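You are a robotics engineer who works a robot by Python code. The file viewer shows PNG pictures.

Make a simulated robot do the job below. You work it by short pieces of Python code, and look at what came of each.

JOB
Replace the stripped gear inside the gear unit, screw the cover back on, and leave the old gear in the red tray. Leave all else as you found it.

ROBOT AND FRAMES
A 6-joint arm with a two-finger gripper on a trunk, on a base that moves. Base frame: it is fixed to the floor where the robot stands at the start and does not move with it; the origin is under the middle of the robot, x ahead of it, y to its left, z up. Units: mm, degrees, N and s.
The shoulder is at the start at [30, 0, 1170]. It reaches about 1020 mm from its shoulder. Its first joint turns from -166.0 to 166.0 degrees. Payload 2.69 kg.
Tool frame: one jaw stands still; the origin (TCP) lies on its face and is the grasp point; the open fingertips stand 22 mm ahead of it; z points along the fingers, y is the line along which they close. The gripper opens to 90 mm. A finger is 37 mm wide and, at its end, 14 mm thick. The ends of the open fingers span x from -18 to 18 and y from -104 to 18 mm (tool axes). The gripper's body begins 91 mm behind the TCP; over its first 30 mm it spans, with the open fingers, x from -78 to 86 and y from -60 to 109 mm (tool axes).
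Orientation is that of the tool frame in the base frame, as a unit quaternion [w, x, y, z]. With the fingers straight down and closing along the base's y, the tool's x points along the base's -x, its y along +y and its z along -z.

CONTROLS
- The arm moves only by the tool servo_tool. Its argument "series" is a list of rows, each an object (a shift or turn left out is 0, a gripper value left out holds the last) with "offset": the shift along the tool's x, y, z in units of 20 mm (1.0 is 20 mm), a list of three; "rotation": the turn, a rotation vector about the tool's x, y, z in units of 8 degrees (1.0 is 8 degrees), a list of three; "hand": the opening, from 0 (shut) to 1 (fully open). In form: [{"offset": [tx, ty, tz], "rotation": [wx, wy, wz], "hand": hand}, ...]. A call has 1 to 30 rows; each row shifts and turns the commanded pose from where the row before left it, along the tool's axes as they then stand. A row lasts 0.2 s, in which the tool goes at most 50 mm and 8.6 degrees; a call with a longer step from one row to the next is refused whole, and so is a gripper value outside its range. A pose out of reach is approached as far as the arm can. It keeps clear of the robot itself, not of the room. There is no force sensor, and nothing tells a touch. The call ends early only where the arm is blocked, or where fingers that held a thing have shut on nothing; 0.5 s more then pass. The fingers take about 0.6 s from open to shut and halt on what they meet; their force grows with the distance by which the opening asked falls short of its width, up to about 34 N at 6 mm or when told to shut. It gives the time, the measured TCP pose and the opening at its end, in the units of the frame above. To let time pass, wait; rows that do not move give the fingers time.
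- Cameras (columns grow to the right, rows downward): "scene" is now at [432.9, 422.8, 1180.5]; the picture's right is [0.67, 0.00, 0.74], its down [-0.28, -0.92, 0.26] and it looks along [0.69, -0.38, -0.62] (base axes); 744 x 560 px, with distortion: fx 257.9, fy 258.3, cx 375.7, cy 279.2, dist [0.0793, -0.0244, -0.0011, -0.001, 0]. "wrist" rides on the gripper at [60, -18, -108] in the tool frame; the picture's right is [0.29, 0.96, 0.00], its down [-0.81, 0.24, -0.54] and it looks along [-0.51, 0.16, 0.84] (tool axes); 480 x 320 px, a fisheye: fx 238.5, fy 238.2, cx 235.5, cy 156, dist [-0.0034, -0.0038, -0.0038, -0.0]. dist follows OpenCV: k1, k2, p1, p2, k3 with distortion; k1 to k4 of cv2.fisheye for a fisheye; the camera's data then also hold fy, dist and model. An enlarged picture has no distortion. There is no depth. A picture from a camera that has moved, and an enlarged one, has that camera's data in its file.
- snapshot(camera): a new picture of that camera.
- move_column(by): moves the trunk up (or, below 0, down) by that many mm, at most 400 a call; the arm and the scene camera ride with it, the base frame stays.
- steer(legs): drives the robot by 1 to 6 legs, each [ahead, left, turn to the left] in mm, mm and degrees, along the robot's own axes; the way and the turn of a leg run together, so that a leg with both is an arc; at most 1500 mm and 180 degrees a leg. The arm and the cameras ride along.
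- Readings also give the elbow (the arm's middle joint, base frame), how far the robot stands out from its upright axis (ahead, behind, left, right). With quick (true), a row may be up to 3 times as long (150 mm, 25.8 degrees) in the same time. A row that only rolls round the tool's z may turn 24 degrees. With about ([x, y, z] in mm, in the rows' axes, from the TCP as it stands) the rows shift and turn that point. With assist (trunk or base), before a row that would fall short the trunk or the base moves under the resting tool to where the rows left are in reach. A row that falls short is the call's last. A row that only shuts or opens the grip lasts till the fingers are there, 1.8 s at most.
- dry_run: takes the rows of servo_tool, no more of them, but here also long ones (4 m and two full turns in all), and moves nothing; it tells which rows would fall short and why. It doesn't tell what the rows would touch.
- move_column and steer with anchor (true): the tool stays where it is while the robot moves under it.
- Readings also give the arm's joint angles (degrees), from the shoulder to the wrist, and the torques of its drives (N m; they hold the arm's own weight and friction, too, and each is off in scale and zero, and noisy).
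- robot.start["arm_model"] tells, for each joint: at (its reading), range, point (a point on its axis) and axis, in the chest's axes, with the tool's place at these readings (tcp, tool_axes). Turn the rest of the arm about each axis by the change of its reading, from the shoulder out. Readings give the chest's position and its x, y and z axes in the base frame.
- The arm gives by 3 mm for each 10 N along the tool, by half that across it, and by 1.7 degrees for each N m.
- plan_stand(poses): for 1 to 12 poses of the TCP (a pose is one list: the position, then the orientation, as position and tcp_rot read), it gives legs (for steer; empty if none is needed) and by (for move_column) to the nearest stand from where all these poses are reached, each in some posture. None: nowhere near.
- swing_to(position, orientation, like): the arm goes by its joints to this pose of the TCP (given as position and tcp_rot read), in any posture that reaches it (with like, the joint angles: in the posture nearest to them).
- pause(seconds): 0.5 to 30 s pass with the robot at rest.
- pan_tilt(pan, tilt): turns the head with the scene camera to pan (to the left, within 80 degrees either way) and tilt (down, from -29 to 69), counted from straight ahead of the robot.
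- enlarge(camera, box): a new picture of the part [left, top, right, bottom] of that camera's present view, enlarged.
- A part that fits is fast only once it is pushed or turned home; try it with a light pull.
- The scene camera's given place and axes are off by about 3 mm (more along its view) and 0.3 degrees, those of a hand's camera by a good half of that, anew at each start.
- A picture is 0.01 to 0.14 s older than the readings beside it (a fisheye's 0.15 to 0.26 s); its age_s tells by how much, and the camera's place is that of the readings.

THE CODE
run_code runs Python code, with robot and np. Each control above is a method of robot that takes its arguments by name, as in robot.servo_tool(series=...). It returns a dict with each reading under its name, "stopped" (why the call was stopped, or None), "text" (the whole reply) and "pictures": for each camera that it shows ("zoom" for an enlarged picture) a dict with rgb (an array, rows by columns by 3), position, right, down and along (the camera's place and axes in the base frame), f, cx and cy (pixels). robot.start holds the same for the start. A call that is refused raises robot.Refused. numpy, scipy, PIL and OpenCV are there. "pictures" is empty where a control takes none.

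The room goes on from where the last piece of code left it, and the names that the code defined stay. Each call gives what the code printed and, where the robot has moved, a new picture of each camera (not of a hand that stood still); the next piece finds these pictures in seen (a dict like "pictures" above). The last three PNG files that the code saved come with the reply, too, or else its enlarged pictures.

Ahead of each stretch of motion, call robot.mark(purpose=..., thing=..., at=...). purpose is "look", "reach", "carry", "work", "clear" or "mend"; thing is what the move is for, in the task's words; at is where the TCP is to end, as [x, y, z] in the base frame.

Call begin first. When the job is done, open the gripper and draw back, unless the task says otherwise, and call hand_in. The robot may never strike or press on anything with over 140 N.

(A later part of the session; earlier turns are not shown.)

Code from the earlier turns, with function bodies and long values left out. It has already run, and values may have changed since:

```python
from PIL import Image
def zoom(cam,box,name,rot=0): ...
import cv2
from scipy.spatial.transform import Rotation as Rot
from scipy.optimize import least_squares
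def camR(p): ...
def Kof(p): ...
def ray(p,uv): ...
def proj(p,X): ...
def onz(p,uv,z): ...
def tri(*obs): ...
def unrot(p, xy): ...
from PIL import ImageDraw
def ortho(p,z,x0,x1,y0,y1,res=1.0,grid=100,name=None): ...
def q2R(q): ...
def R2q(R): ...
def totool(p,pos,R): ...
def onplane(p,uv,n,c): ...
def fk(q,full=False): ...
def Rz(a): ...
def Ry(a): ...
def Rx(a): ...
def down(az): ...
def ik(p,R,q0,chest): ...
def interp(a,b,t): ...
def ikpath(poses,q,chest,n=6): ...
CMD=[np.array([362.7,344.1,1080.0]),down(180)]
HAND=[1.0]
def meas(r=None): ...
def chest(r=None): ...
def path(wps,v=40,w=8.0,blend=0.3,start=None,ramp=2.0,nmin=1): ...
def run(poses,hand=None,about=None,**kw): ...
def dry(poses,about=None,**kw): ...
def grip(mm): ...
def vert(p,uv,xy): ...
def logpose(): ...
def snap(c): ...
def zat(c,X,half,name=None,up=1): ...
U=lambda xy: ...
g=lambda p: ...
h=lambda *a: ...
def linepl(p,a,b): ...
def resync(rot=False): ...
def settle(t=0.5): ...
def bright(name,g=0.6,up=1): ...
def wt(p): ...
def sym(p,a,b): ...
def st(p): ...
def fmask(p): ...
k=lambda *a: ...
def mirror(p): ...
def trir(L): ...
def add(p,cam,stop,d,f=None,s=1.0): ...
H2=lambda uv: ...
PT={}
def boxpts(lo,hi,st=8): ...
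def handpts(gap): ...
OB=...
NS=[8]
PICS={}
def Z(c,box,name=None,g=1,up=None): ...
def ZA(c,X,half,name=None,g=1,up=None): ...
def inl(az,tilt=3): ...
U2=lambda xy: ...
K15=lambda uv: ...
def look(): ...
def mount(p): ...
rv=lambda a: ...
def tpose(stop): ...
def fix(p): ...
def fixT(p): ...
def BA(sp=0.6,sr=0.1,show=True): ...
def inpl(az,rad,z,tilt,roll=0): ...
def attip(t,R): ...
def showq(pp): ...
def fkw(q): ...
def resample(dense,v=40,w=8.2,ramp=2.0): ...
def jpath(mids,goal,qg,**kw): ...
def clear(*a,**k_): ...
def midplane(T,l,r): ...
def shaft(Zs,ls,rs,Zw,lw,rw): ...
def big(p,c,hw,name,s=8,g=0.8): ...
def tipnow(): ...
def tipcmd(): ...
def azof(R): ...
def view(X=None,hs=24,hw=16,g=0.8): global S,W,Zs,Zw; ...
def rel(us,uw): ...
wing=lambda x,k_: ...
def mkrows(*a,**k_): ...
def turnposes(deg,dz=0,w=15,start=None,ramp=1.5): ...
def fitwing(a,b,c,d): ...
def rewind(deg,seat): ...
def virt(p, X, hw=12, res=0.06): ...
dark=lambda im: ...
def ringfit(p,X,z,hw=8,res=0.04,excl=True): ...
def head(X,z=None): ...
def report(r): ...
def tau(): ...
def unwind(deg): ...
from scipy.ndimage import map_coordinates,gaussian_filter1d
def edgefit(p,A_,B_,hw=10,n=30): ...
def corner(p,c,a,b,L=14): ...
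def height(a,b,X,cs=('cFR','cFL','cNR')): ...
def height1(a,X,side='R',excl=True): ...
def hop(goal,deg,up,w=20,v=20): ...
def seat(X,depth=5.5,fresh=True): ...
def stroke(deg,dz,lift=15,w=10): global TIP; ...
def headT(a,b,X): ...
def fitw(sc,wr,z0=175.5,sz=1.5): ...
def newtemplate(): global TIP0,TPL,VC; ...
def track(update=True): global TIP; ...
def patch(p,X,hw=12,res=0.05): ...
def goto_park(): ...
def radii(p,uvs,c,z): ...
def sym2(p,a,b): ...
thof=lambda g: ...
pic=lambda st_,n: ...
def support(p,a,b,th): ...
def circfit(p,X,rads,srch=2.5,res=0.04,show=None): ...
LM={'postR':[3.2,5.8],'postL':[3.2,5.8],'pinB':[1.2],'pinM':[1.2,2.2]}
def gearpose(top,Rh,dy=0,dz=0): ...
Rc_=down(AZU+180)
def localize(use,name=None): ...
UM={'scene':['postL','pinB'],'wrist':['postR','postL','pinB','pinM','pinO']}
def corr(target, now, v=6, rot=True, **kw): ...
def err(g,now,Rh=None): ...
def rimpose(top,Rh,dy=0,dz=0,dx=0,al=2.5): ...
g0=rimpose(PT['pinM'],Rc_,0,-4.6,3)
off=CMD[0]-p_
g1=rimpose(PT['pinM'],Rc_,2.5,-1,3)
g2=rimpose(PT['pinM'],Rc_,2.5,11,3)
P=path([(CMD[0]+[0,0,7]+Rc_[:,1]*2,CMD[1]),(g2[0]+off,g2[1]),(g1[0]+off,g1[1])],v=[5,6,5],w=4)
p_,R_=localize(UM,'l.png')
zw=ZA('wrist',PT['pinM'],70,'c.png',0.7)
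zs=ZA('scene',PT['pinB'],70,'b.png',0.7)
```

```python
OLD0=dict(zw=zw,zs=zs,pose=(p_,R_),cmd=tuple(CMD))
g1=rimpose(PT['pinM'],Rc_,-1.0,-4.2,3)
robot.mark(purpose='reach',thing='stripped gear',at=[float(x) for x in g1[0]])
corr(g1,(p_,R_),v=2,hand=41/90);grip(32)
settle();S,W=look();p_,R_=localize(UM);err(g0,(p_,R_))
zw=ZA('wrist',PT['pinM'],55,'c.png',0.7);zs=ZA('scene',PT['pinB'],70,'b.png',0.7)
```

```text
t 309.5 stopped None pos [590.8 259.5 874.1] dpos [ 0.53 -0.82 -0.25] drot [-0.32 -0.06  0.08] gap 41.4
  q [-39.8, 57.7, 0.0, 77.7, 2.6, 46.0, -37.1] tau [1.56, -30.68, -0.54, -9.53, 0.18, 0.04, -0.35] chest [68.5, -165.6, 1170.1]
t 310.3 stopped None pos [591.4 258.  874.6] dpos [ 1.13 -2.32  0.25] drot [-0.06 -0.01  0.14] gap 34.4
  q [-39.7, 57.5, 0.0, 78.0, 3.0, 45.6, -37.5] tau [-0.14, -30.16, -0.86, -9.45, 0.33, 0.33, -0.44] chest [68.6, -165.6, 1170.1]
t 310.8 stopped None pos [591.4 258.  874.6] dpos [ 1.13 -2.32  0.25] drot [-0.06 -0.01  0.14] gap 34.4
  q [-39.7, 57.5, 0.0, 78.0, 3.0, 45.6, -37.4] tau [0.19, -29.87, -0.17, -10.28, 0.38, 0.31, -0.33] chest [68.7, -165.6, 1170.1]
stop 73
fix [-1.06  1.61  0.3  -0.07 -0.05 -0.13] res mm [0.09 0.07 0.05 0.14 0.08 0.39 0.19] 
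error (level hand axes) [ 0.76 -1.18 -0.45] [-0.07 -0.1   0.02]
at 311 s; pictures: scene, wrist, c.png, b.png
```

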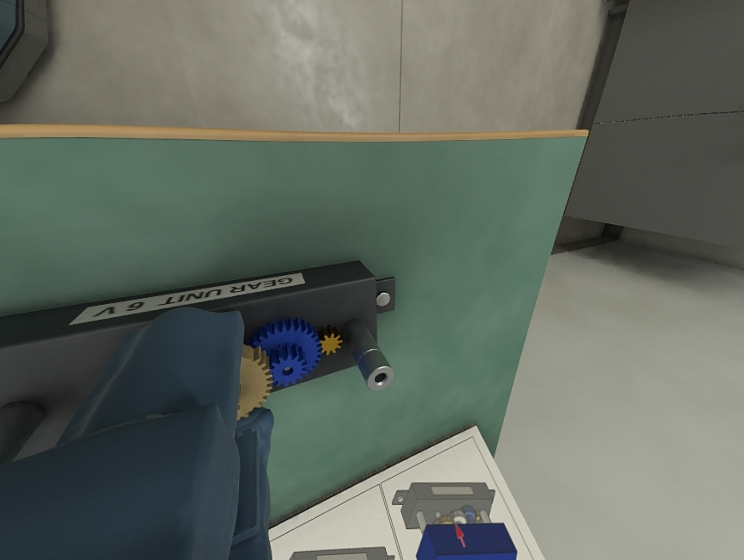

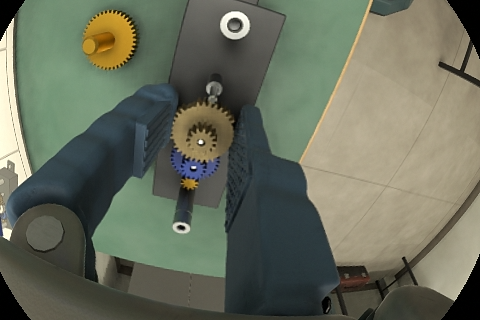

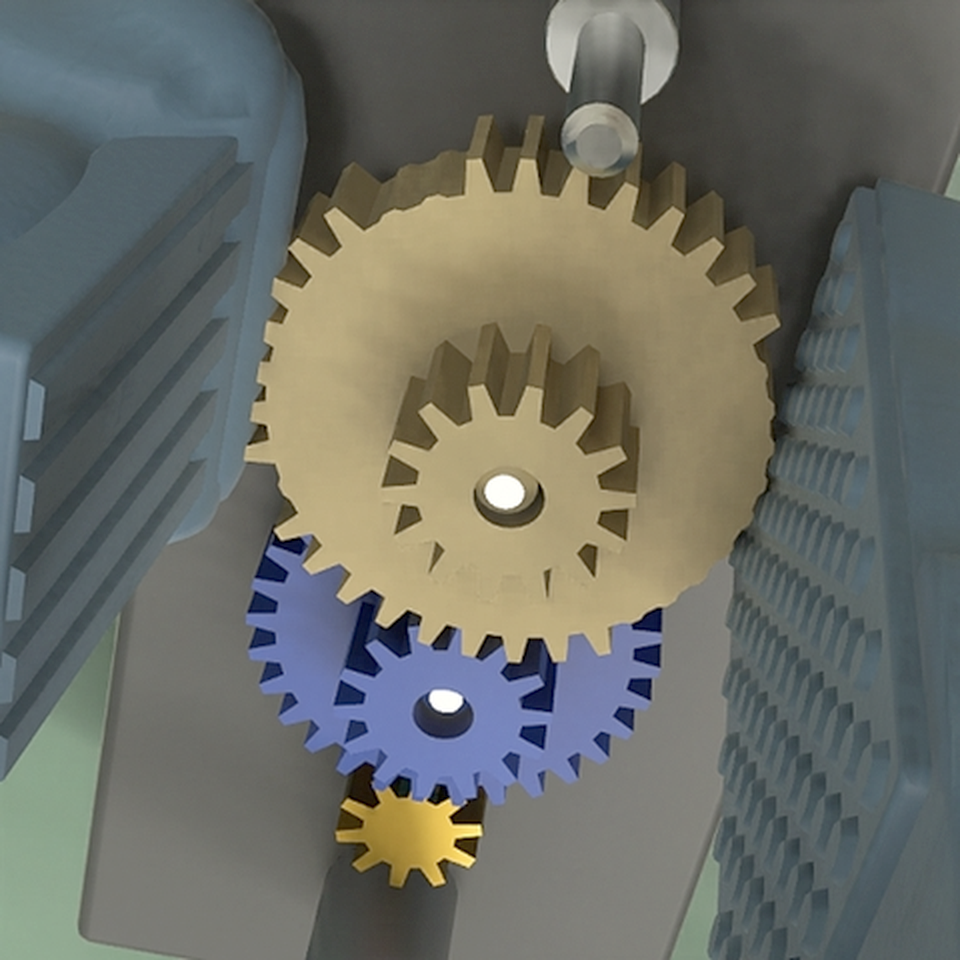

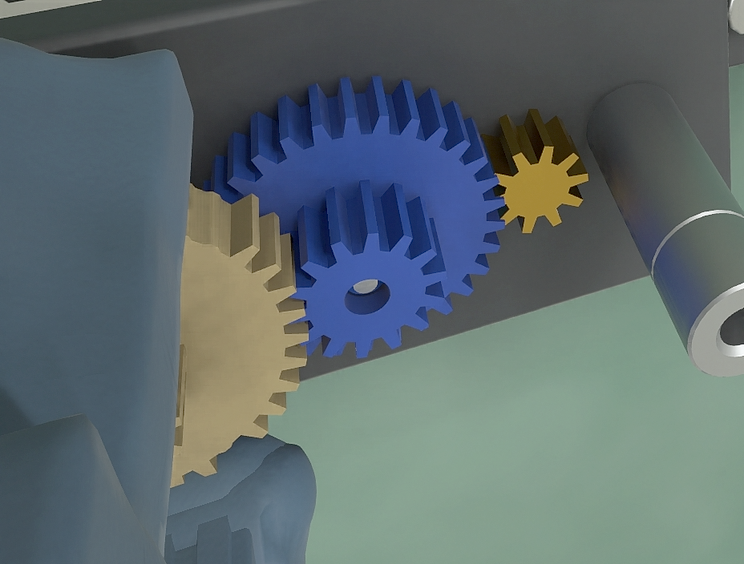

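```python
OLD1=dict(zw=zw,zs=zs,pose=(p_,R_),cmd=tuple(CMD))
robot.mark(purpose='carry',thing='stripped gear',at=[785,-432,846])
a=CMD[0]-Rc_[:,1]*0.5
run(path([(a+[0,0,2],CMD[1]),(a+[0,0,18],CMD[1]),(a+[0,0,42],CMD[1])],v=[3,4,10]))
settle();S,W=look()
LM['pinM']=[1.2]
zw=Z('wrist',[150,80,260,190],'c.png',0.7)
print(OB)
```

```text
t 312.9 stopped None pos [589.7 261.5 916.2] dpos [-1.06  1.31 -0.15] drot [-0.06 -0.01  0.14] gap 34.4
  q [-39.8, 53.6, 0.0, 78.5, 2.9, 49.0, -37.1] tau [0.97, -28.71, -0.31, -10.45, 0.11, 0.17, -0.43] chest [68.3, -165.7, 1170.2]
t 313.4 stopped None pos [589.9 261.5 915.9] dpos [-0.86  1.31 -0.45] drot [-0.06 -0.01  0.14] gap 34.4
  q [-39.8, 53.7, 0.0, 78.5, 2.9, 49.0, -37.1] tau [1.58, -29.77, -0.36, -9.9, 0.19, 0.03, -0.34] chest [68.4, -165.6, 1170.1]
stop 74
{'tall': ([499.4, -99.6, 894], array([[1., 0., 0.],
       [0., 1., 0.],
       [0., 0., 1.]]), [12, 12, 73]), 'short': ([826, -166, 846], array([[1., 0., 0.],
       [0., 1., 0.],
       [0., 0., 1.]]), [13, 13, 28]), 'mid': ([693, -440, 872], array([[1., 0., 0.],
       [0., 1., 0.],
       [0., 0., 1.]]), [13, 13, 54]), 'unit': ([np.float64(607.8269899517345), np.float64(257.6728859148652), 859.5], array([[ 0.97,  0.25,  0.  ],
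       [-0.25,  0.97, -0.  ],
       [-0.  ,  0.  ,  1.  ]]), [28, 74, 38]), 'sheet': (array([851.42, 180.98, 952.98]), array([[ 0.85,  0.2 ,  0.49],
       [-0.18,  0.98, -0.1 ],
       [-0.5 ,  0.  ,  0.87]]), [3, 215, np.float64(153.35033478317544)]), 'driver': ([500, 58, 838], array([[ 0.98, -0.17,  0.  ],
       [ 0.17,  0.98,  0.  ],
       [ 0.  ,  0.  ,  1.  ]]), [54, 18, 17]), 'holder': ([713, 85.6, 826], array([[ 0.97,  0.25,  0.  ],
       [-0.25,  0.97, -0.  ],
       [-0.  ,  0.  ,  1.  ]]), [15, 33, 5]), 'shaft': ([602, 76, 830], array([[ 0.98, -0.17,  0.  ],
       [ 0.17,  0.98,  0.  ],
       [ 0.  ,  0.  ,  1.  ]]), [52, 5, 8]), 'rail1': ([614, -208, 828], array([[ 0.97,  0.25,  0.  ],
       [-0.25,  0.97, -0.  ],
       [-0.  ,  0.  ,  1.  ]]), [22, 62, 7]), 'rail2': ([698, -232, 828], array([[ 0.97,  0.25,  0.  ],
       [-0.25,  0.97, -0.  ],
       [-0.  ,  0.  ,  1.  ]]), [22, 62, 7]), 'cover': (array([636.99, -48.94, 840.6 ]), array([[-0.91, -0.42,  0.  ],
       [-0.42,  0.91,  0.  ],
       [ 0.  ,  0.  , -1.  ]]), [73, 27, 22])}
at 313 s; pictures: scene, wrist, c.png
```

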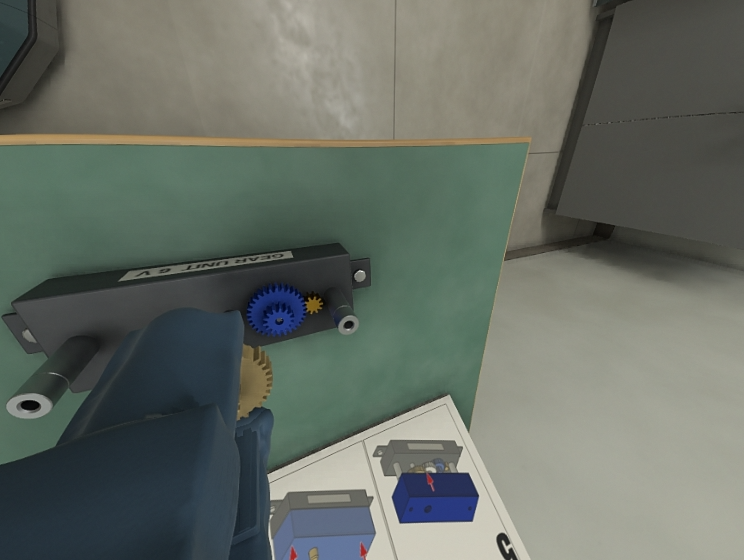

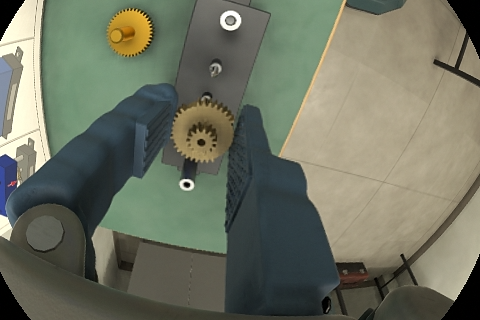

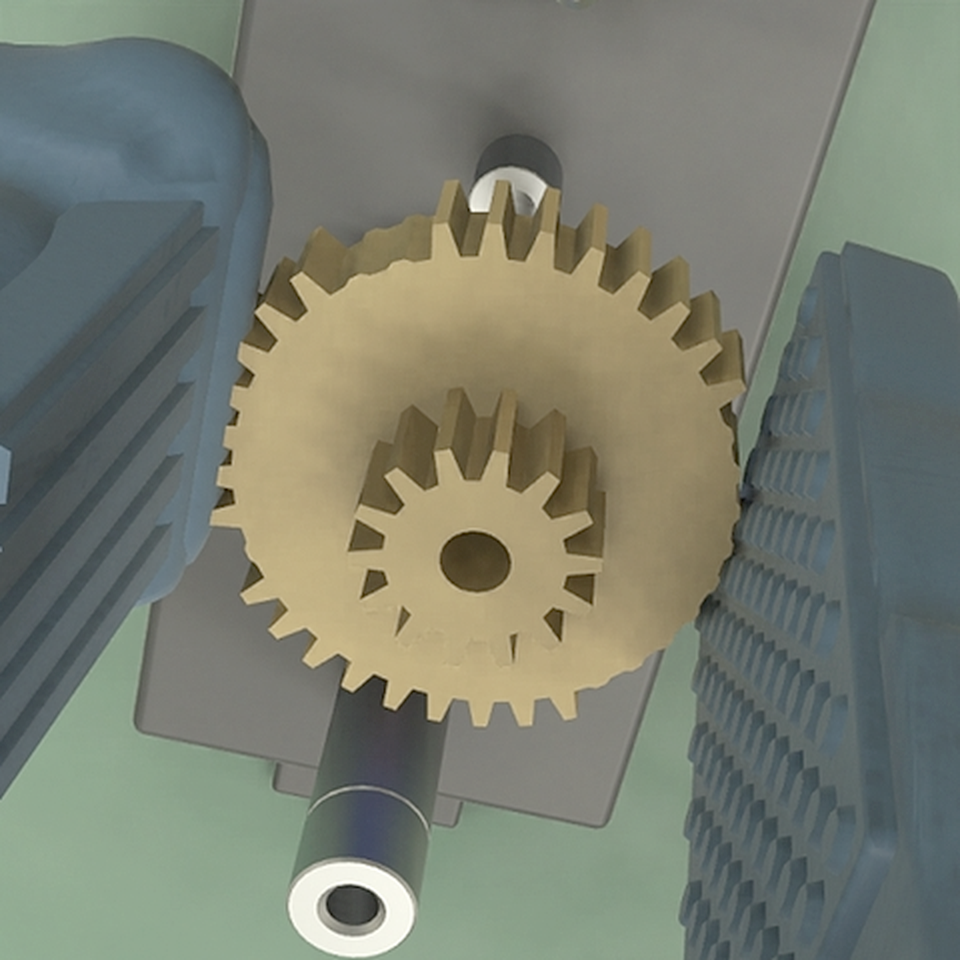

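```python
UM2={'scene':['postL','postR','pinB'],'wrist':['postR','postL','pinO']}
p_,R_=localize(UM2)
zs=Z('scene',[190,330,320,430]);zb=ZA('scene',PT['pinB'],45);OLD2=dict(zw=zw,zs=zs,zb=zb,pose=(p_,R_))
def outline(N,ph,tw=0.42,rw=0.95,k=3):
    rr,rt=N/2-1.25,N/2+1;P=[];D=[]
    for i in range(N):
        a=np.radians(ph+360*i/N);M=np.array([[np.cos(a),-np.sin(a)],[np.sin(a),np.cos(a)]])
        for A_,B_,n in(((rr,-rw),(rt,-tw),k),((rt,-tw),(rt,tw),1),((rt,tw),(rr,rw),k)):
            A_,B_=np.array(A_),np.array(B_)
            for t in (np.arange(n)+1)/(n+1): P.append(M@(A_+t*(B_-A_)));D.append(M@(B_-A_)/np.linalg.norm(B_-A_))
        if N>20:
            a+=np.pi/N;P.append(rr*np.array([np.cos(a),np.sin(a)]));D.append([-np.sin(a),np.cos(a)])
    return np.array(P),np.array(D)
def ring(r,n=24):
    a=np.arange(n)*2*np.pi/n;return r*np.c_[np.cos(a),np.sin(a)],np.c_[-np.sin(a),np.cos(a)]
ims=[]
for pic,X in((OLD0['zw'],PT['pinM']-[0,0,9]),(OLD0['zw'],PT['pinM']),(zb,np.r_[PT['pinB'][:2],865.8])):
    im=patch(pic,X,20,0.07).copy()
    for q in (2.2,5.75,8,16.75,19): cv2.circle(im,(286,286),int(round(q/0.07)),(255,0,0),1)
    ims.append(im)
Image.fromarray(np.hstack(ims)).save('a.png')
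```

```text
fix [-0.45 -0.49  0.46  0.02 -0.07 -0.15] res mm [0.07 0.07 0.07 0.12 0.12 0.15]
at 313 s; pictures: a.png
```

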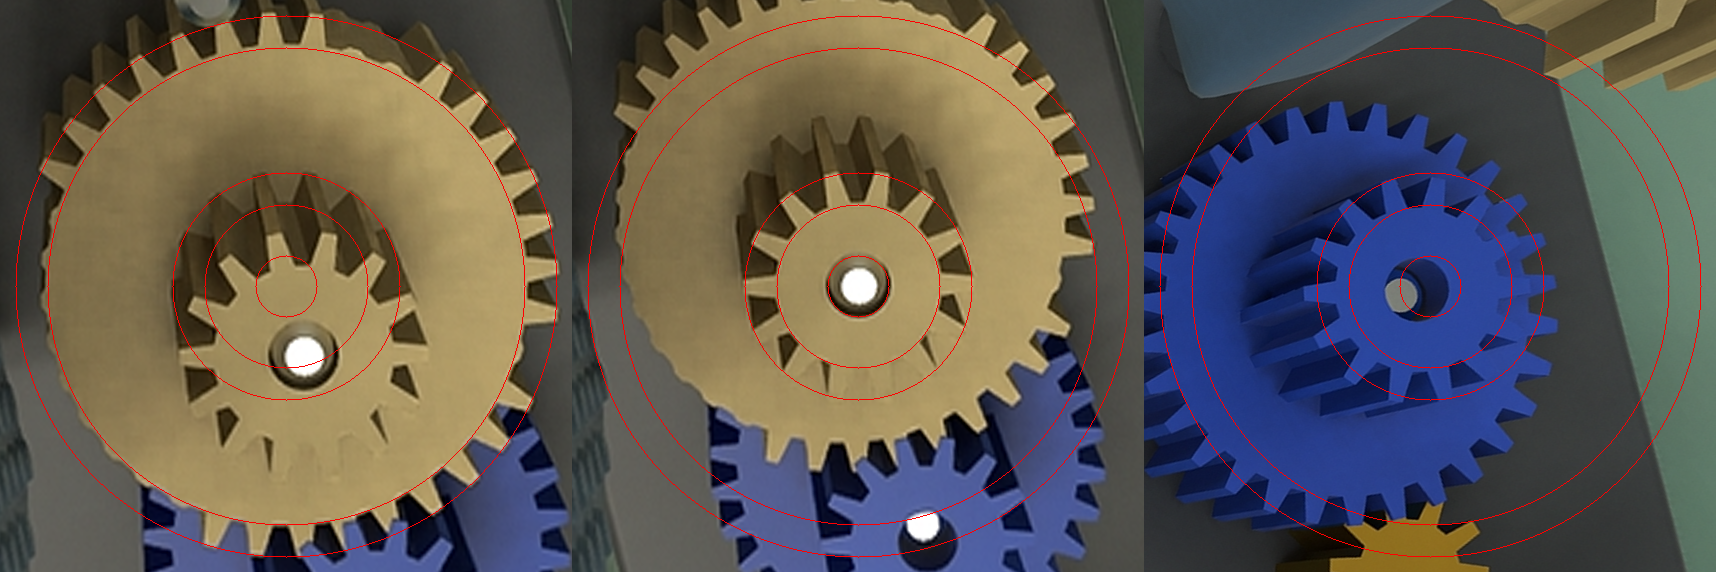

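```python
def gmodel(x,parts):
    # x: top centre (3), tilt about world x,y (deg), wheel phase, pinion phase
    Rg_=Rot.from_rotvec(np.radians([x[3],x[4],0])).as_matrix();P=[];D=[]
    for kind,a,z in parts:
        p2,d2=ring(a) if kind=='r' else outline(a,x[5] if a>20 else x[6])
        P.append(np.c_[p2,np.full(len(p2),z)]);D.append(np.c_[d2,np.zeros(len(p2))])
    return np.vstack(P)@Rg_.T+x[:3],np.vstack(D)@Rg_.T
GM=[('g',36,-9),('g',14,0),('r',2.22,0)]
def tens(p,sig):
    key='t%g'%sig
    if key not in p:
        L=cv2.GaussianBlur(np.sqrt(p['rgb'].astype(np.float32))*16,(0,0),sig);gx,gy=cv2.Sobel(L,cv2.CV_32F,1,0)/8,cv2.Sobel(L,cv2.CV_32F,0,1)/8
        p[key]=((gx*gx).sum(-1),(gy*gy).sum(-1),(gx*gy).sum(-1))
    return p[key]
def resp(p,uv,n,sig):
    xx,yy,xy=[map_coordinates(a,[uv[...,1],uv[...,0]],order=1) for a in tens(p,sig)]
    al=xx*n[...,0]**2+yy*n[...,1]**2+2*xy*n[...,0]*n[...,1];return np.sqrt(np.maximum(al,0))*np.maximum(al/(xx+yy+1e-6),0)**3
def gproj(F,x,parts):
    P,D=gmodel(x,parts);uv=proj(F,P);t=proj(F,P+0.1*D)-uv;t/=np.linalg.norm(t,axis=1)[:,None];return uv,np.c_[t[:,1],-t[:,0]]
def gscore(pics,Fs,x,parts,sig):
    s=0
    for p,F in zip(pics,Fs):
        uv,n=gproj(F,x,parts);r=resp(p,uv,n,sig)*sig;s+=(r/(r+12)).sum()
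    return s
from scipy.optimize import differential_evolution
def gfit(pics,x0,rng=(2,2,2,3,3,5,13),parts=GM,name=None,prior=(9,9,9,9,9,99,99),seed=0):
    Fs=[fix(p) for p in pics];x=np.array(x0,float);x0=x.copy()
    if rng is not None:
        x=differential_evolution(lambda x:-gscore(pics,Fs,x,parts,1.6),[(a-b-1e-6,a+b) for a,b in zip(x,rng)],popsize=10,maxiter=60,seed=seed,polish=False,tol=1e-3).x
    for w in (3,2,1.5,1.5):
        ob=[];t=np.arange(-w,w+.01,0.125)
        for p,F in zip(pics,Fs):
            uv,n=gproj(F,x,parts);r=resp(p,uv[:,None]+t[None,:,None]*n[:,None],n[:,None],0.8);j=r.argmax(1)
            ok=(r.max(1)>6)&(j>0)&(j<len(t)-1);ob.append((ok,(uv+t[j][:,None]*n)[ok],n[ok]))
        def f(x):
            P,_=gmodel(x,parts);return np.r_[np.concatenate([((proj(F,P[ok])-u)*n).sum(1) for F,(ok,u,n) in zip(Fs,ob)])/0.3,(x-x0)/prior]
        s_=least_squares(f,x,loss='cauchy');x=s_.x
    print('gear',np.round(x,2),'n',[int(o[0].sum()) for o in ob],'mad px',round(float(np.median(np.abs(s_.fun[:-7])))*0.3,2),'score',round(gscore(pics,Fs,x,parts,0.8),1))
    if name:
        ims=[]
        for p,F in zip(pics,Fs):
            k=800/p['rgb'].shape[0];im=cv2.resize(p['rgb'],None,fx=k,fy=k,interpolation=cv2.INTER_CUBIC)
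            for u,v in (gproj(F,x,parts)[0]+.5)*k-.5: cv2.circle(im,(int(round(u)),int(round(v))),1,(255,0,0),-1)
            ims.append(im)
        Image.fromarray(np.hstack(ims)).save(name)
    return x
_o=outline;_OC={}
def outline(N,ph):
    if N not in _OC: _OC[N]=_o(N,0)
    a=np.radians(ph);M=np.array([[np.cos(a),np.sin(a)],[-np.sin(a),np.cos(a)]]);return _OC[N][0]@M,_OC[N][1]@M
import time;t0=time.time()
xo0=gfit([OLD0['zw'],OLD0['zs']],np.r_[PT['pinM'],0,0,0,0],(0.3,0.3,0.3,0,0,5,13));print(time.time()-t0)
xo1=gfit([OLD1['zw'],OLD1['zs']],xo0+[0,0,1.5,0,0,0,0],(1,1,1.5,3,3,2,2))
xo2=gfit([OLD2['zw'],OLD2['zs']],np.r_[xo1[:3]+OLD2['pose'][0]-OLD1['pose'][0],xo1[3:]],(1,1,1.5,3,3,2,2),name='a.png')
print(xo2[:3]-xo1[:3]-OLD2['pose'][0]+OLD1['pose'][0])
BM=[('g',30,-9),('g',14,0),('r',2.22,0)]
xb0=gfit([OLD0['zw'],OLD0['zs']],np.r_[PT['pinB'][:2],864.3,0,0,0,0],(0.3,0.3,1,0,0,6,13),BM)
xb=gfit([zb],xb0,(0.3,0.3,0,0,0,6,13),BM,'b.png',prior=(9,9,.01,.01,.01,99,99))
```

```text
gear [607.89 258.85 873.17  -0.23  -0.05  -3.67  -0.97] n [296, 86] mad px 0.32 score 279.4
1.6028451919555664
gear [607.69 259.01 873.64  -0.07   0.25  -3.68  -0.99] n [283, 87] mad px 0.37 score 265.9
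gear [606.72 260.45 915.15   0.01   0.16  -3.74  -0.88] n [285, 78] mad px 0.36 score 254.1
[-0.08  0.03  0.05]
gear [614.23 283.11 864.36  -0.27  -0.06   3.38  -1.77] n [260, 264] mad px 0.38 score 341.5
gear [613.93 283.18 864.81  -0.07   0.06   3.26  -2.  ] n [339] mad px 0.26 score 216.1
at 313 s; pictures: a.png, b.png
```

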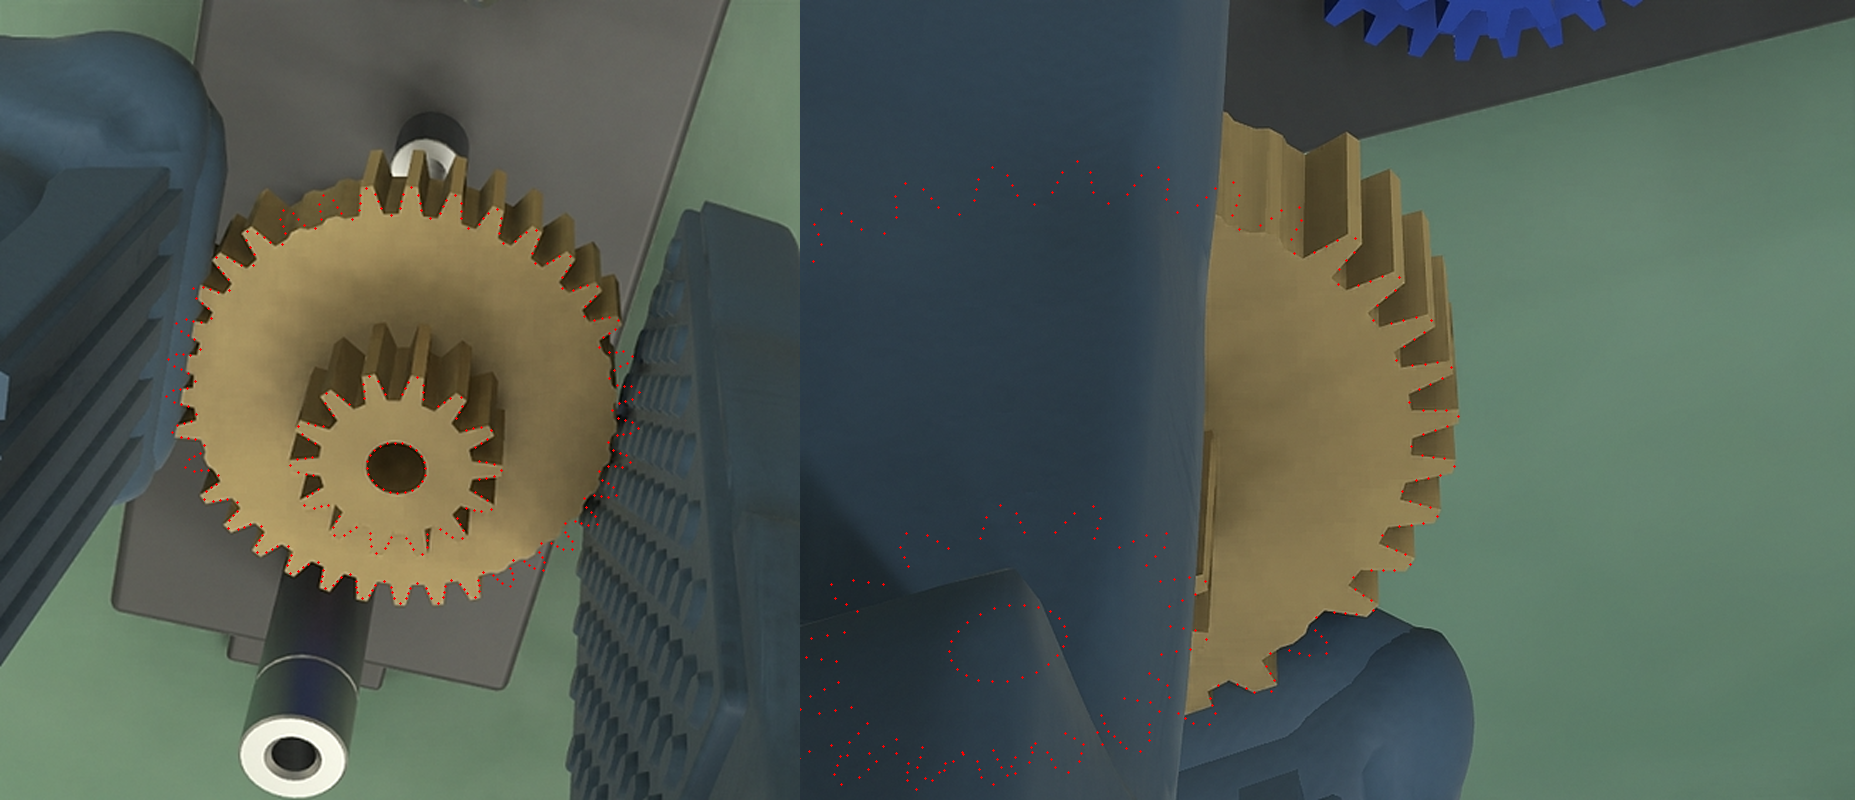

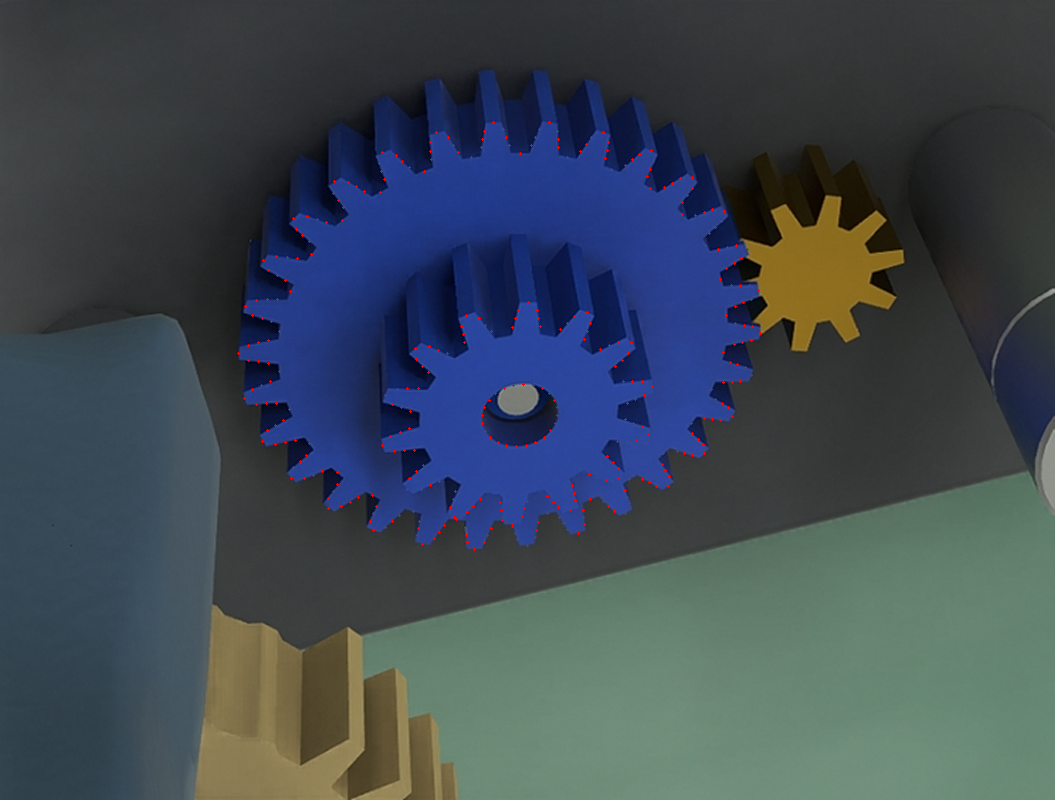

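```python
def ingrip(x,pose):
    p,R=pose;ax=Rot.from_rotvec(np.radians([x[3],x[4],0])).as_matrix();t=R.T@(x[:3]-p);a=R.T@ax[:,2];print('top in tool',t,'axis',np.degrees(a[:2]));return t,R.T@ax@Rz(x[5]),x[6]-x[5]
def predict(ig,pose):
    p,R=pose;M=R@ig[1];a=M[:,2];tl=np.degrees([-a[1],a[0]]);M0=Rot.from_rotvec(np.radians([*tl,0])).as_matrix().T@M;ph=np.degrees(np.arctan2(M0[1,0],M0[0,0]));return np.r_[p+R@ig[0],tl,ph,ph+ig[2]]
IG=ingrip(xo2,OLD2['pose']);print(predict(IG,OLD2['pose']))
for az in (192,210,230):
    Rt=down(az)@Rx(-2.5)
    clear([(np.array([785,-448,846.])+Rt[:,1]*17,Rt)],45)
Rt=down(200)@Rx(-2.5);TR=np.array([787,-448,885.])+Rt[:,1]*17
P=path([([625,190,945],down(248)@Rx(-2.5)),([660,-60,950],down(225)@Rx(-2.5)),([770,-370,935],down(203)@Rx(-2.5)),(TR,Rt)],v=[30,42,42,20]);print(len(P));clear(P,35);dry(P)
```

```text
top in tool [ -3.86 -16.88   0.47] axis [-0.22  2.41]
[606.72 260.45 915.15   0.01   0.16  -3.74  -0.88]
clear {'tall': (287, 0), 'short': (128, 0), 'mid': (12, 0), 'unit': (510, 0), 'sheet': (268, 0), 'driver': (409, 0), 'holder': (372, 0), 'shaft': (412, 0), 'rail1': (139, 0), 'rail2': (87, 0), 'cover': (260, 0), 'table': (3.1, 0)}
clear {'tall': (291, 0), 'short': (134, 0), 'mid': (13, 0), 'unit': (500, 0), 'sheet': (272, 0), 'driver': (411, 0), 'holder': (361, 0), 'shaft': (402, 0), 'rail1': (127, 0), 'rail2': (88, 0), 'cover': (259, 0), 'table': (3.1, 0)}
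clear {'tall': (288, 0), 'short': (164, 0), 'mid': (2, 0), 'unit': (502, 0), 'sheet': (288, 0), 'driver': (401, 0), 'holder': (373, 0), 'shaft': (406, 0), 'rail1': (129, 0), 'rail2': (85, 0), 'cover': (252, 0), 'table': (3.1, 0)}
23
clear {'tall': (82, 10), 'short': (89, 12), 'mid': (44, 22), 'unit': (1, 0), 'sheet': (78, 9), 'driver': (94, 5), 'holder': (98, 5), 'shaft': (87, 5), 'rail1': (92, 11), 'rail2': (83, 15), 'cover': (64, 8), 'table': (42.1, 22)}
every row is in reach
at 313 s; pictures: scene, wrist
```

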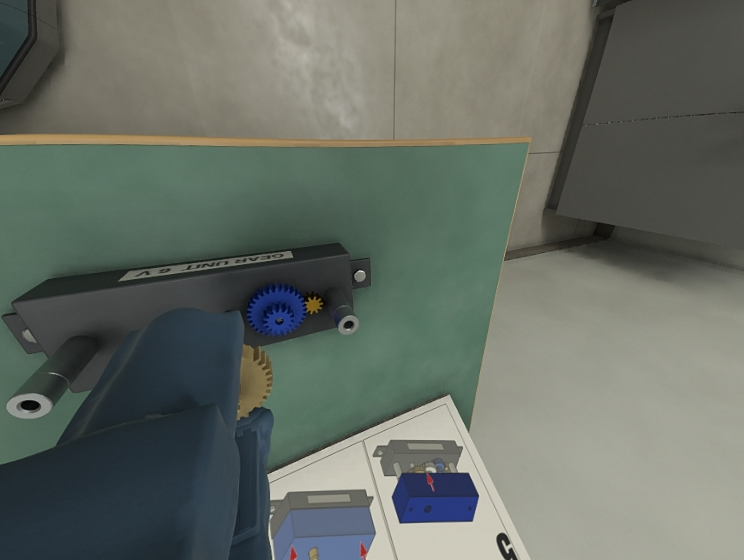

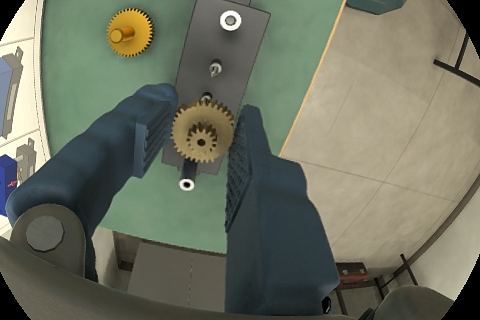

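```python
Rt=down(190)@Rx(-2.5);TR=np.array([787,-448,885.])+Rt[:,1]*17
P=path([([615,215,942],down(251)@Rx(-2.5)),([660,-60,950],down(223)@Rx(-2.5)),([770,-370,935],down(194)@Rx(-2.5)),(TR,Rt)],v=[25,42,42,20]);clear(P,35)
run(P);settle();S,W=look()
zw=Z('wrist',[150,80,260,190]);zs=Z('scene',[190,330,320,430])
x=gfit([zw,zs],predict(IG,tpose(NS[0])),(1,1,1,3,3,2,2));ingrip(x,tpose(NS[0]))
Z('wrist',[80,0,340,260],'a.png',0.8)
```

```text
clear {'tall': (84, 10), 'short': (92, 12), 'mid': (51, 22), 'unit': (1, 0), 'sheet': (78, 9), 'driver': (91, 5), 'holder': (97, 5), 'shaft': (85, 5), 'rail1': (92, 11), 'rail2': (83, 15), 'cover': (64, 9), 'table': (42.1, 22)}
t 319.1 stopped None pos [ 784.1 -432.5  886.5] dpos [ 0.05 -1.23  0.76] drot [-0.17 -0.36  0.32] gap 34.4
  q [22.0, 68.6, 0.0, 51.2, 2.5, 60.9, -33.3] tau [1.03, -33.63, -0.23, -11.43, 0.15, 0.08, -0.37] chest [70.3, -167.9, 1169.7]
t 319.6 stopped None pos [ 784.3 -432.6  886.7] dpos [ 0.25 -1.33  0.96] drot [-0.05 -0.34  0.21] gap 34.4
  q [22.0, 68.6, 0.0, 51.2, 2.5, 61.0, -33.3] tau [1.0, -33.23, -0.32, -11.14, 0.24, 0.05, -0.36] chest [70.4, -168.0, 1169.6]
stop 75
gear [ 791.18 -448.48  885.37   -0.06   -0.46  -68.87  -66.02] n [252, 73] mad px 0.38 score 199.3
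top in tool [ -3.95 -16.89   0.65] axis [0.11 2.53]
at 320 s; pictures: scene, wrist, a.png
```

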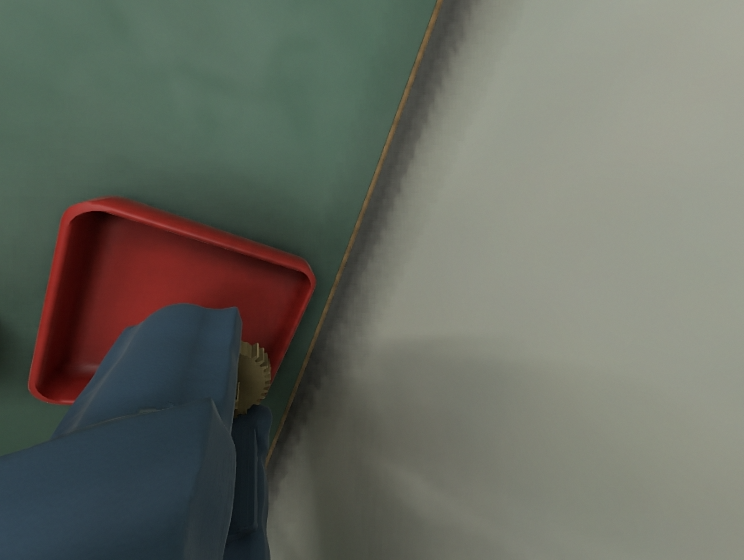

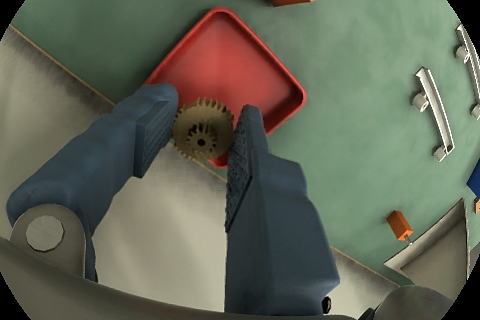

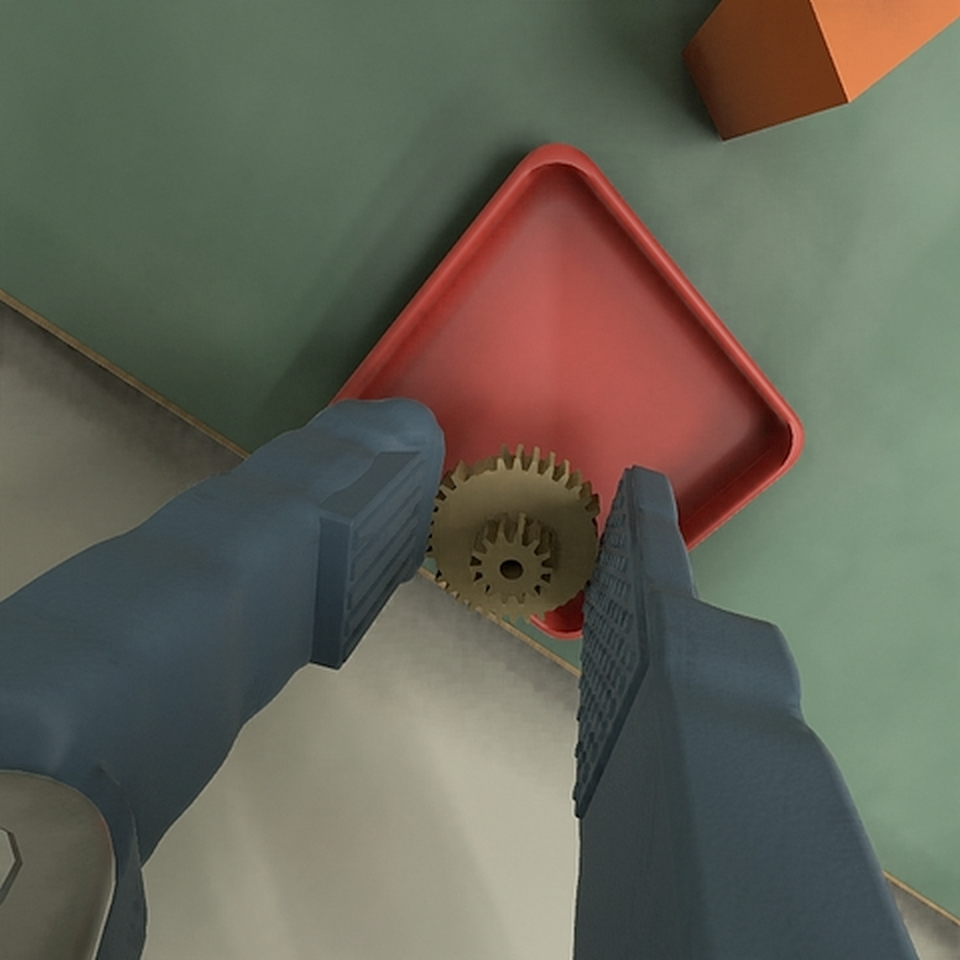

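```python
Fs,Fw=fix(S),fix(W)
for a,b in (((78,205),(304,97)),((33,395),(222,9)),((311,270),(221,165))): print(tri([(Fs,a),(Fw,b)]))
ims=[]
for F in (Fs,Fw):
    im=ortho(F,840,670,880,-550,-340,0.35,20);d=ImageDraw.Draw(im)
    p,R=meas()
    for bx in ([(-17,0),(17,0),(17,14),(-17,14)],[(-18,-42),(18,-42),(18,-58),(-18,-58)]):
        Q=[p+R@[x,y,15] for x,y in bx];d.polygon([((-340-q[1])/.35,(880-q[0])/.35) for q in Q],outline=(0,255,255))
    ims.append(np.array(im))
Image.fromarray(np.hstack(ims)).save('a.png')
```

```text
Traceback (most recent call last):
  File "code133", line 2, in <module>
    for a,b in (((78,205),(304,97)),((33,395),(222,9)),((311,270),(221,165))): print(tri([(Fs,a),(Fw,b)]))
                                                                                     ~~~^^^^^^^^^^^^^^^^^
  File "code6", line 30, in tri
    d=ray(p,uv);M=np.eye(3)-np.outer(d,d);A+=M;b+=M@p['position'];L.append((M,p['position']))
  File "code6", line 11, in ray
    uv=np.array(uv,float).reshape(-1,1,2); K=Kof(p); m=p.get('model')
       ~~~~~~~~^^^^^^^^^^
ValueError: setting an array element with a sequence. The requested array has an inhomogeneous shape after 1 dimensions. The detected shape was (2,) + inhomogeneous part.
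at 320 s; pictures: none, as the robot has not moved
```

```python
for a,b in (((78,205),(304,97)),((33,395),(222,9)),((311,270),(221,165))): print(tri((Fs,a),(Fw,b)))
ims=[]
for F in (Fs,Fw):
    im=ortho(F,840,670,880,-550,-340,0.35,20);d=ImageDraw.Draw(im)
    p,R=meas()
    for bx in ([(-17,0),(17,0),(17,14),(-17,14)],[(-18,-42),(18,-42),(18,-58),(-18,-58)]):
        Q=[p+R@[x,y,15] for x,y in bx];d.polygon([((-340-q[1])/.35,(880-q[0])/.35) for q in Q],outline=(0,255,255))
    ims.append(np.array(im))
Image.fromarray(np.hstack(ims)).save('a.png')
```

```text
(array([ 752.08, -391.87,  839.1 ]), array([0.68, 0.68]))
(array([ 725.52, -468.54,  841.57]), array([0.55, 0.55]))
(array([ 832.2 , -417.87,  834.26]), array([1.07, 1.07]))
at 320 s; pictures: a.png
```

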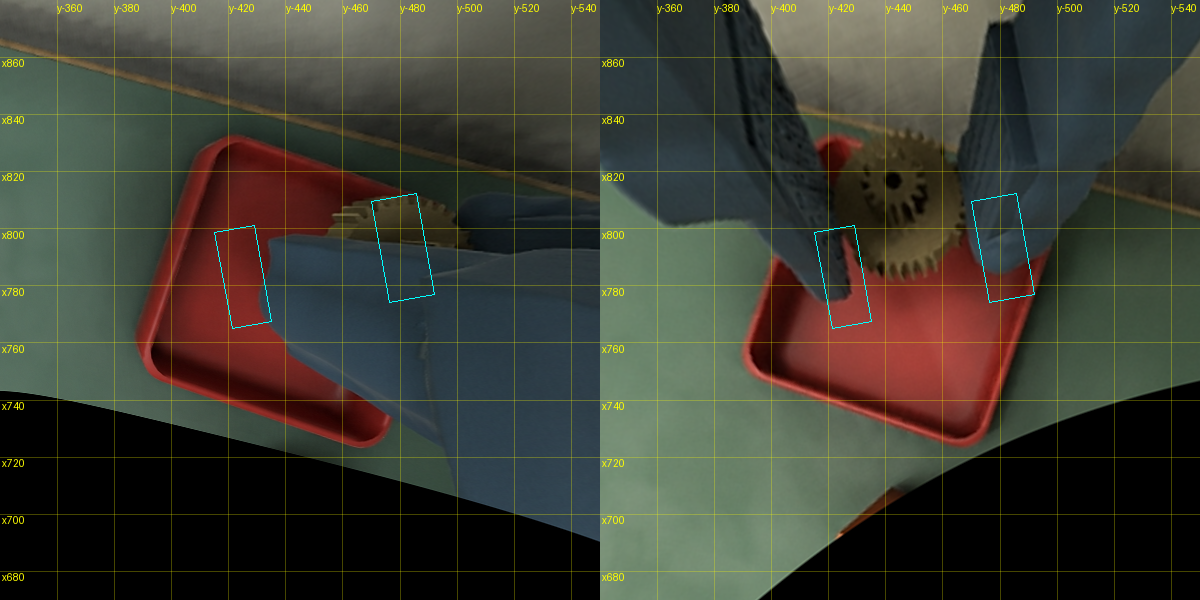

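```python
X=np.array([693,-440,926.]);c_=[]
for st_,pp in PICS.items():
    for p in pp:
        try: F=fix(p)
        except Exception: continue
        d=X-F['position'];L_=np.linalg.norm(d)
        if d@F['along']/L_<0.5: continue
        u,v=proj(F,X);H_,W_=p['rgb'].shape[:2]
        if 10<u<W_-10 and 10<v<H_-10: c_.append((round(L_),st_,p['cam'],F))
c_.sort(key=lambda a:a[0]);print([(a[:3],np.round(a[3]['position']).tolist()) for a in c_][:25])
ims=[];last=[]
for L_,st_,cam,F in c_:
    if any(np.linalg.norm(F['position']-l)<40 for l in last): continue
    last.append(F['position']);u,v=proj(F,X);im=cv2.getRectSubPix(F['rgb'],(60,60),(float(u),float(v)));im=cv2.resize(im,None,fx=6,fy=6,interpolation=cv2.INTER_CUBIC)
    for dz,col in ((0,(0,255,255)),(10,(255,0,255))):
        a=(proj(F,X+[0,0,dz])-[u,v])*6+180;cv2.circle(im,(int(a[0]),int(a[1])),3,col,1)
    ims.append(im)
Image.fromarray(np.hstack(ims[:5])).save('a.png')
```

```text
[((640, 17, 'scene'), [387.0, 120.0, 879.0]), ((640, 51, 'scene'), [384.0, 118.0, 880.0]), ((642, 44, 'scene'), [390.0, 126.0, 923.0]), ((642, 57, 'scene'), [389.0, 124.0, 888.0]), ((643, 16, 'scene'), [387.0, 124.0, 884.0]), ((643, 43, 'scene'), [384.0, 122.0, 880.0]), ((648, 15, 'scene'), [390.0, 133.0, 922.0]), ((648, 50, 'scene'), [386.0, 131.0, 920.0]), ((663, 24, 'scene'), [686.0, 186.0, 1144.0]), ((664, 27, 'scene'), [683.0, 184.0, 1153.0]), ((666, 29, 'scene'), [683.0, 186.0, 1154.0]), ((667, 31, 'scene'), [683.0, 186.0, 1156.0]), ((704, 22, 'wrist'), [646.0, 217.0, 1175.0]), ((707, 23, 'wrist'), [644.0, 218.0, 1182.0]), ((707, 25, 'wrist'), [643.0, 217.0, 1182.0]), ((708, 26, 'wrist'), [646.0, 218.0, 1184.0]), ((709, 32, 'wrist'), [643.0, 218.0, 1185.0]), ((711, 28, 'wrist'), [646.0, 221.0, 1184.0]), ((711, 30, 'wrist'), [643.0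, 221.0, 1183.0]), ((729, 21, 'scene'), [669.0, 256.0, 1143.0]), ((734, 20, 'wrist'), [618.0, 247.0, 1173.0]), ((743, 24, 'wrist'), [577.0, 251.0, 1175.0]), ((744, 18, 'wrist'), [624.0, 249.0, 1197.0]), ((745, 27, 'wrist'), [573.0, 249.0, 1183.0]), ((747, 29, 'wrist'), [574.0, 251.0, 1184.0])]
at 320 s; pictures: a.png
```

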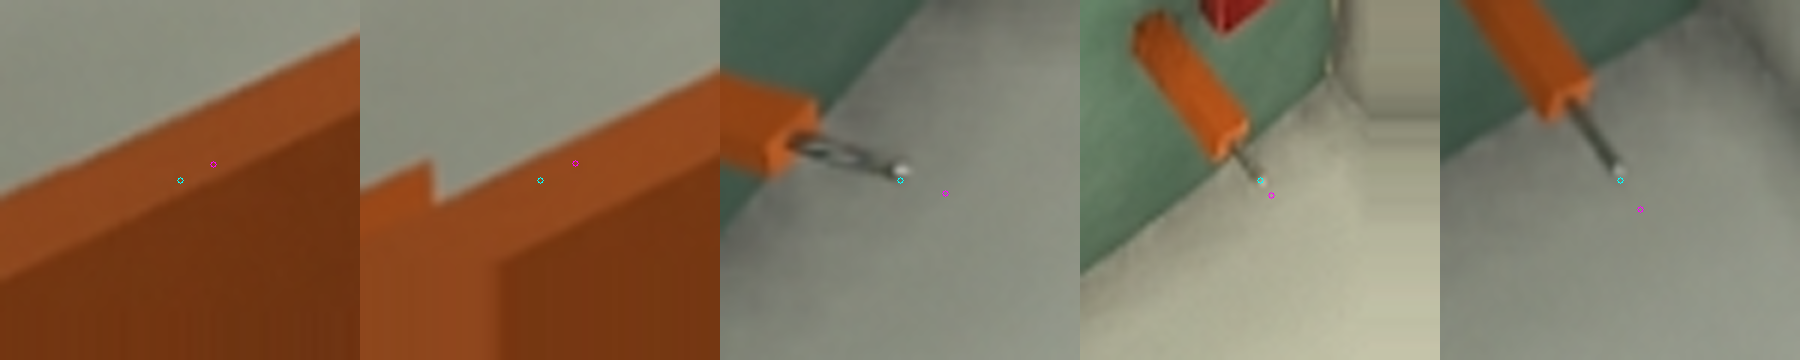

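```python
resync(True)
Rh=down(164);Rt=Rh@Rx(-2.5);TRC=np.array([779,-443.5,846.8]);TR=TRC+Rh[:,1]*20-Rh[:,0]*5
P=path([(TR+[0,0,20],Rt),(TR,Rt)],v=[8,6],w=7);print(len(P),TR);clear(P,40)
robot.mark(purpose='carry',thing='stripped gear',at=[float(x) for x in TR])
run(P);settle();S,W=look();Z('wrist',[80,0,340,260],'a.png',0.8)
```

```text
9 [ 789.32 -425.65  846.8 ]
clear {'tall': (285, 1), 'short': (129, 8), 'mid': (10, 8), 'unit': (497, 8), 'sheet': (268, 0), 'driver': (403, 8), 'holder': (366, 8), 'shaft': (404, 8), 'rail1': (160, 8), 'rail2': (112, 8), 'cover': (256, 8), 'table': (3.1, 8)}
t 321.8 stopped None pos [ 790.7 -425.5  847.4] dpos [1.38 0.15 0.6 ] drot [ 0.14 -0.13  0.13] gap 34.4
  q [21.5, 72.5, 0.0, 49.5, 3.2, 58.0, -7.0] tau [1.55, -33.36, -0.63, -12.46, 0.19, 0.08, -0.44] chest [70.4, -167.9, 1169.6]
t 322.3 stopped None pos [ 790.8 -425.5  847.3] dpos [1.48 0.15 0.5 ] drot [ 0.14 -0.13  0.13] gap 34.4
  q [21.5, 72.5, 0.0, 49.5, 3.2, 58.0, -7.0] tau [1.54, -33.56, -0.61, -11.19, 0.29, 0.03, -0.39] chest [70.4, -167.9, 1169.6]
stop 76
at 322 s; pictures: scene, wrist, a.png
```

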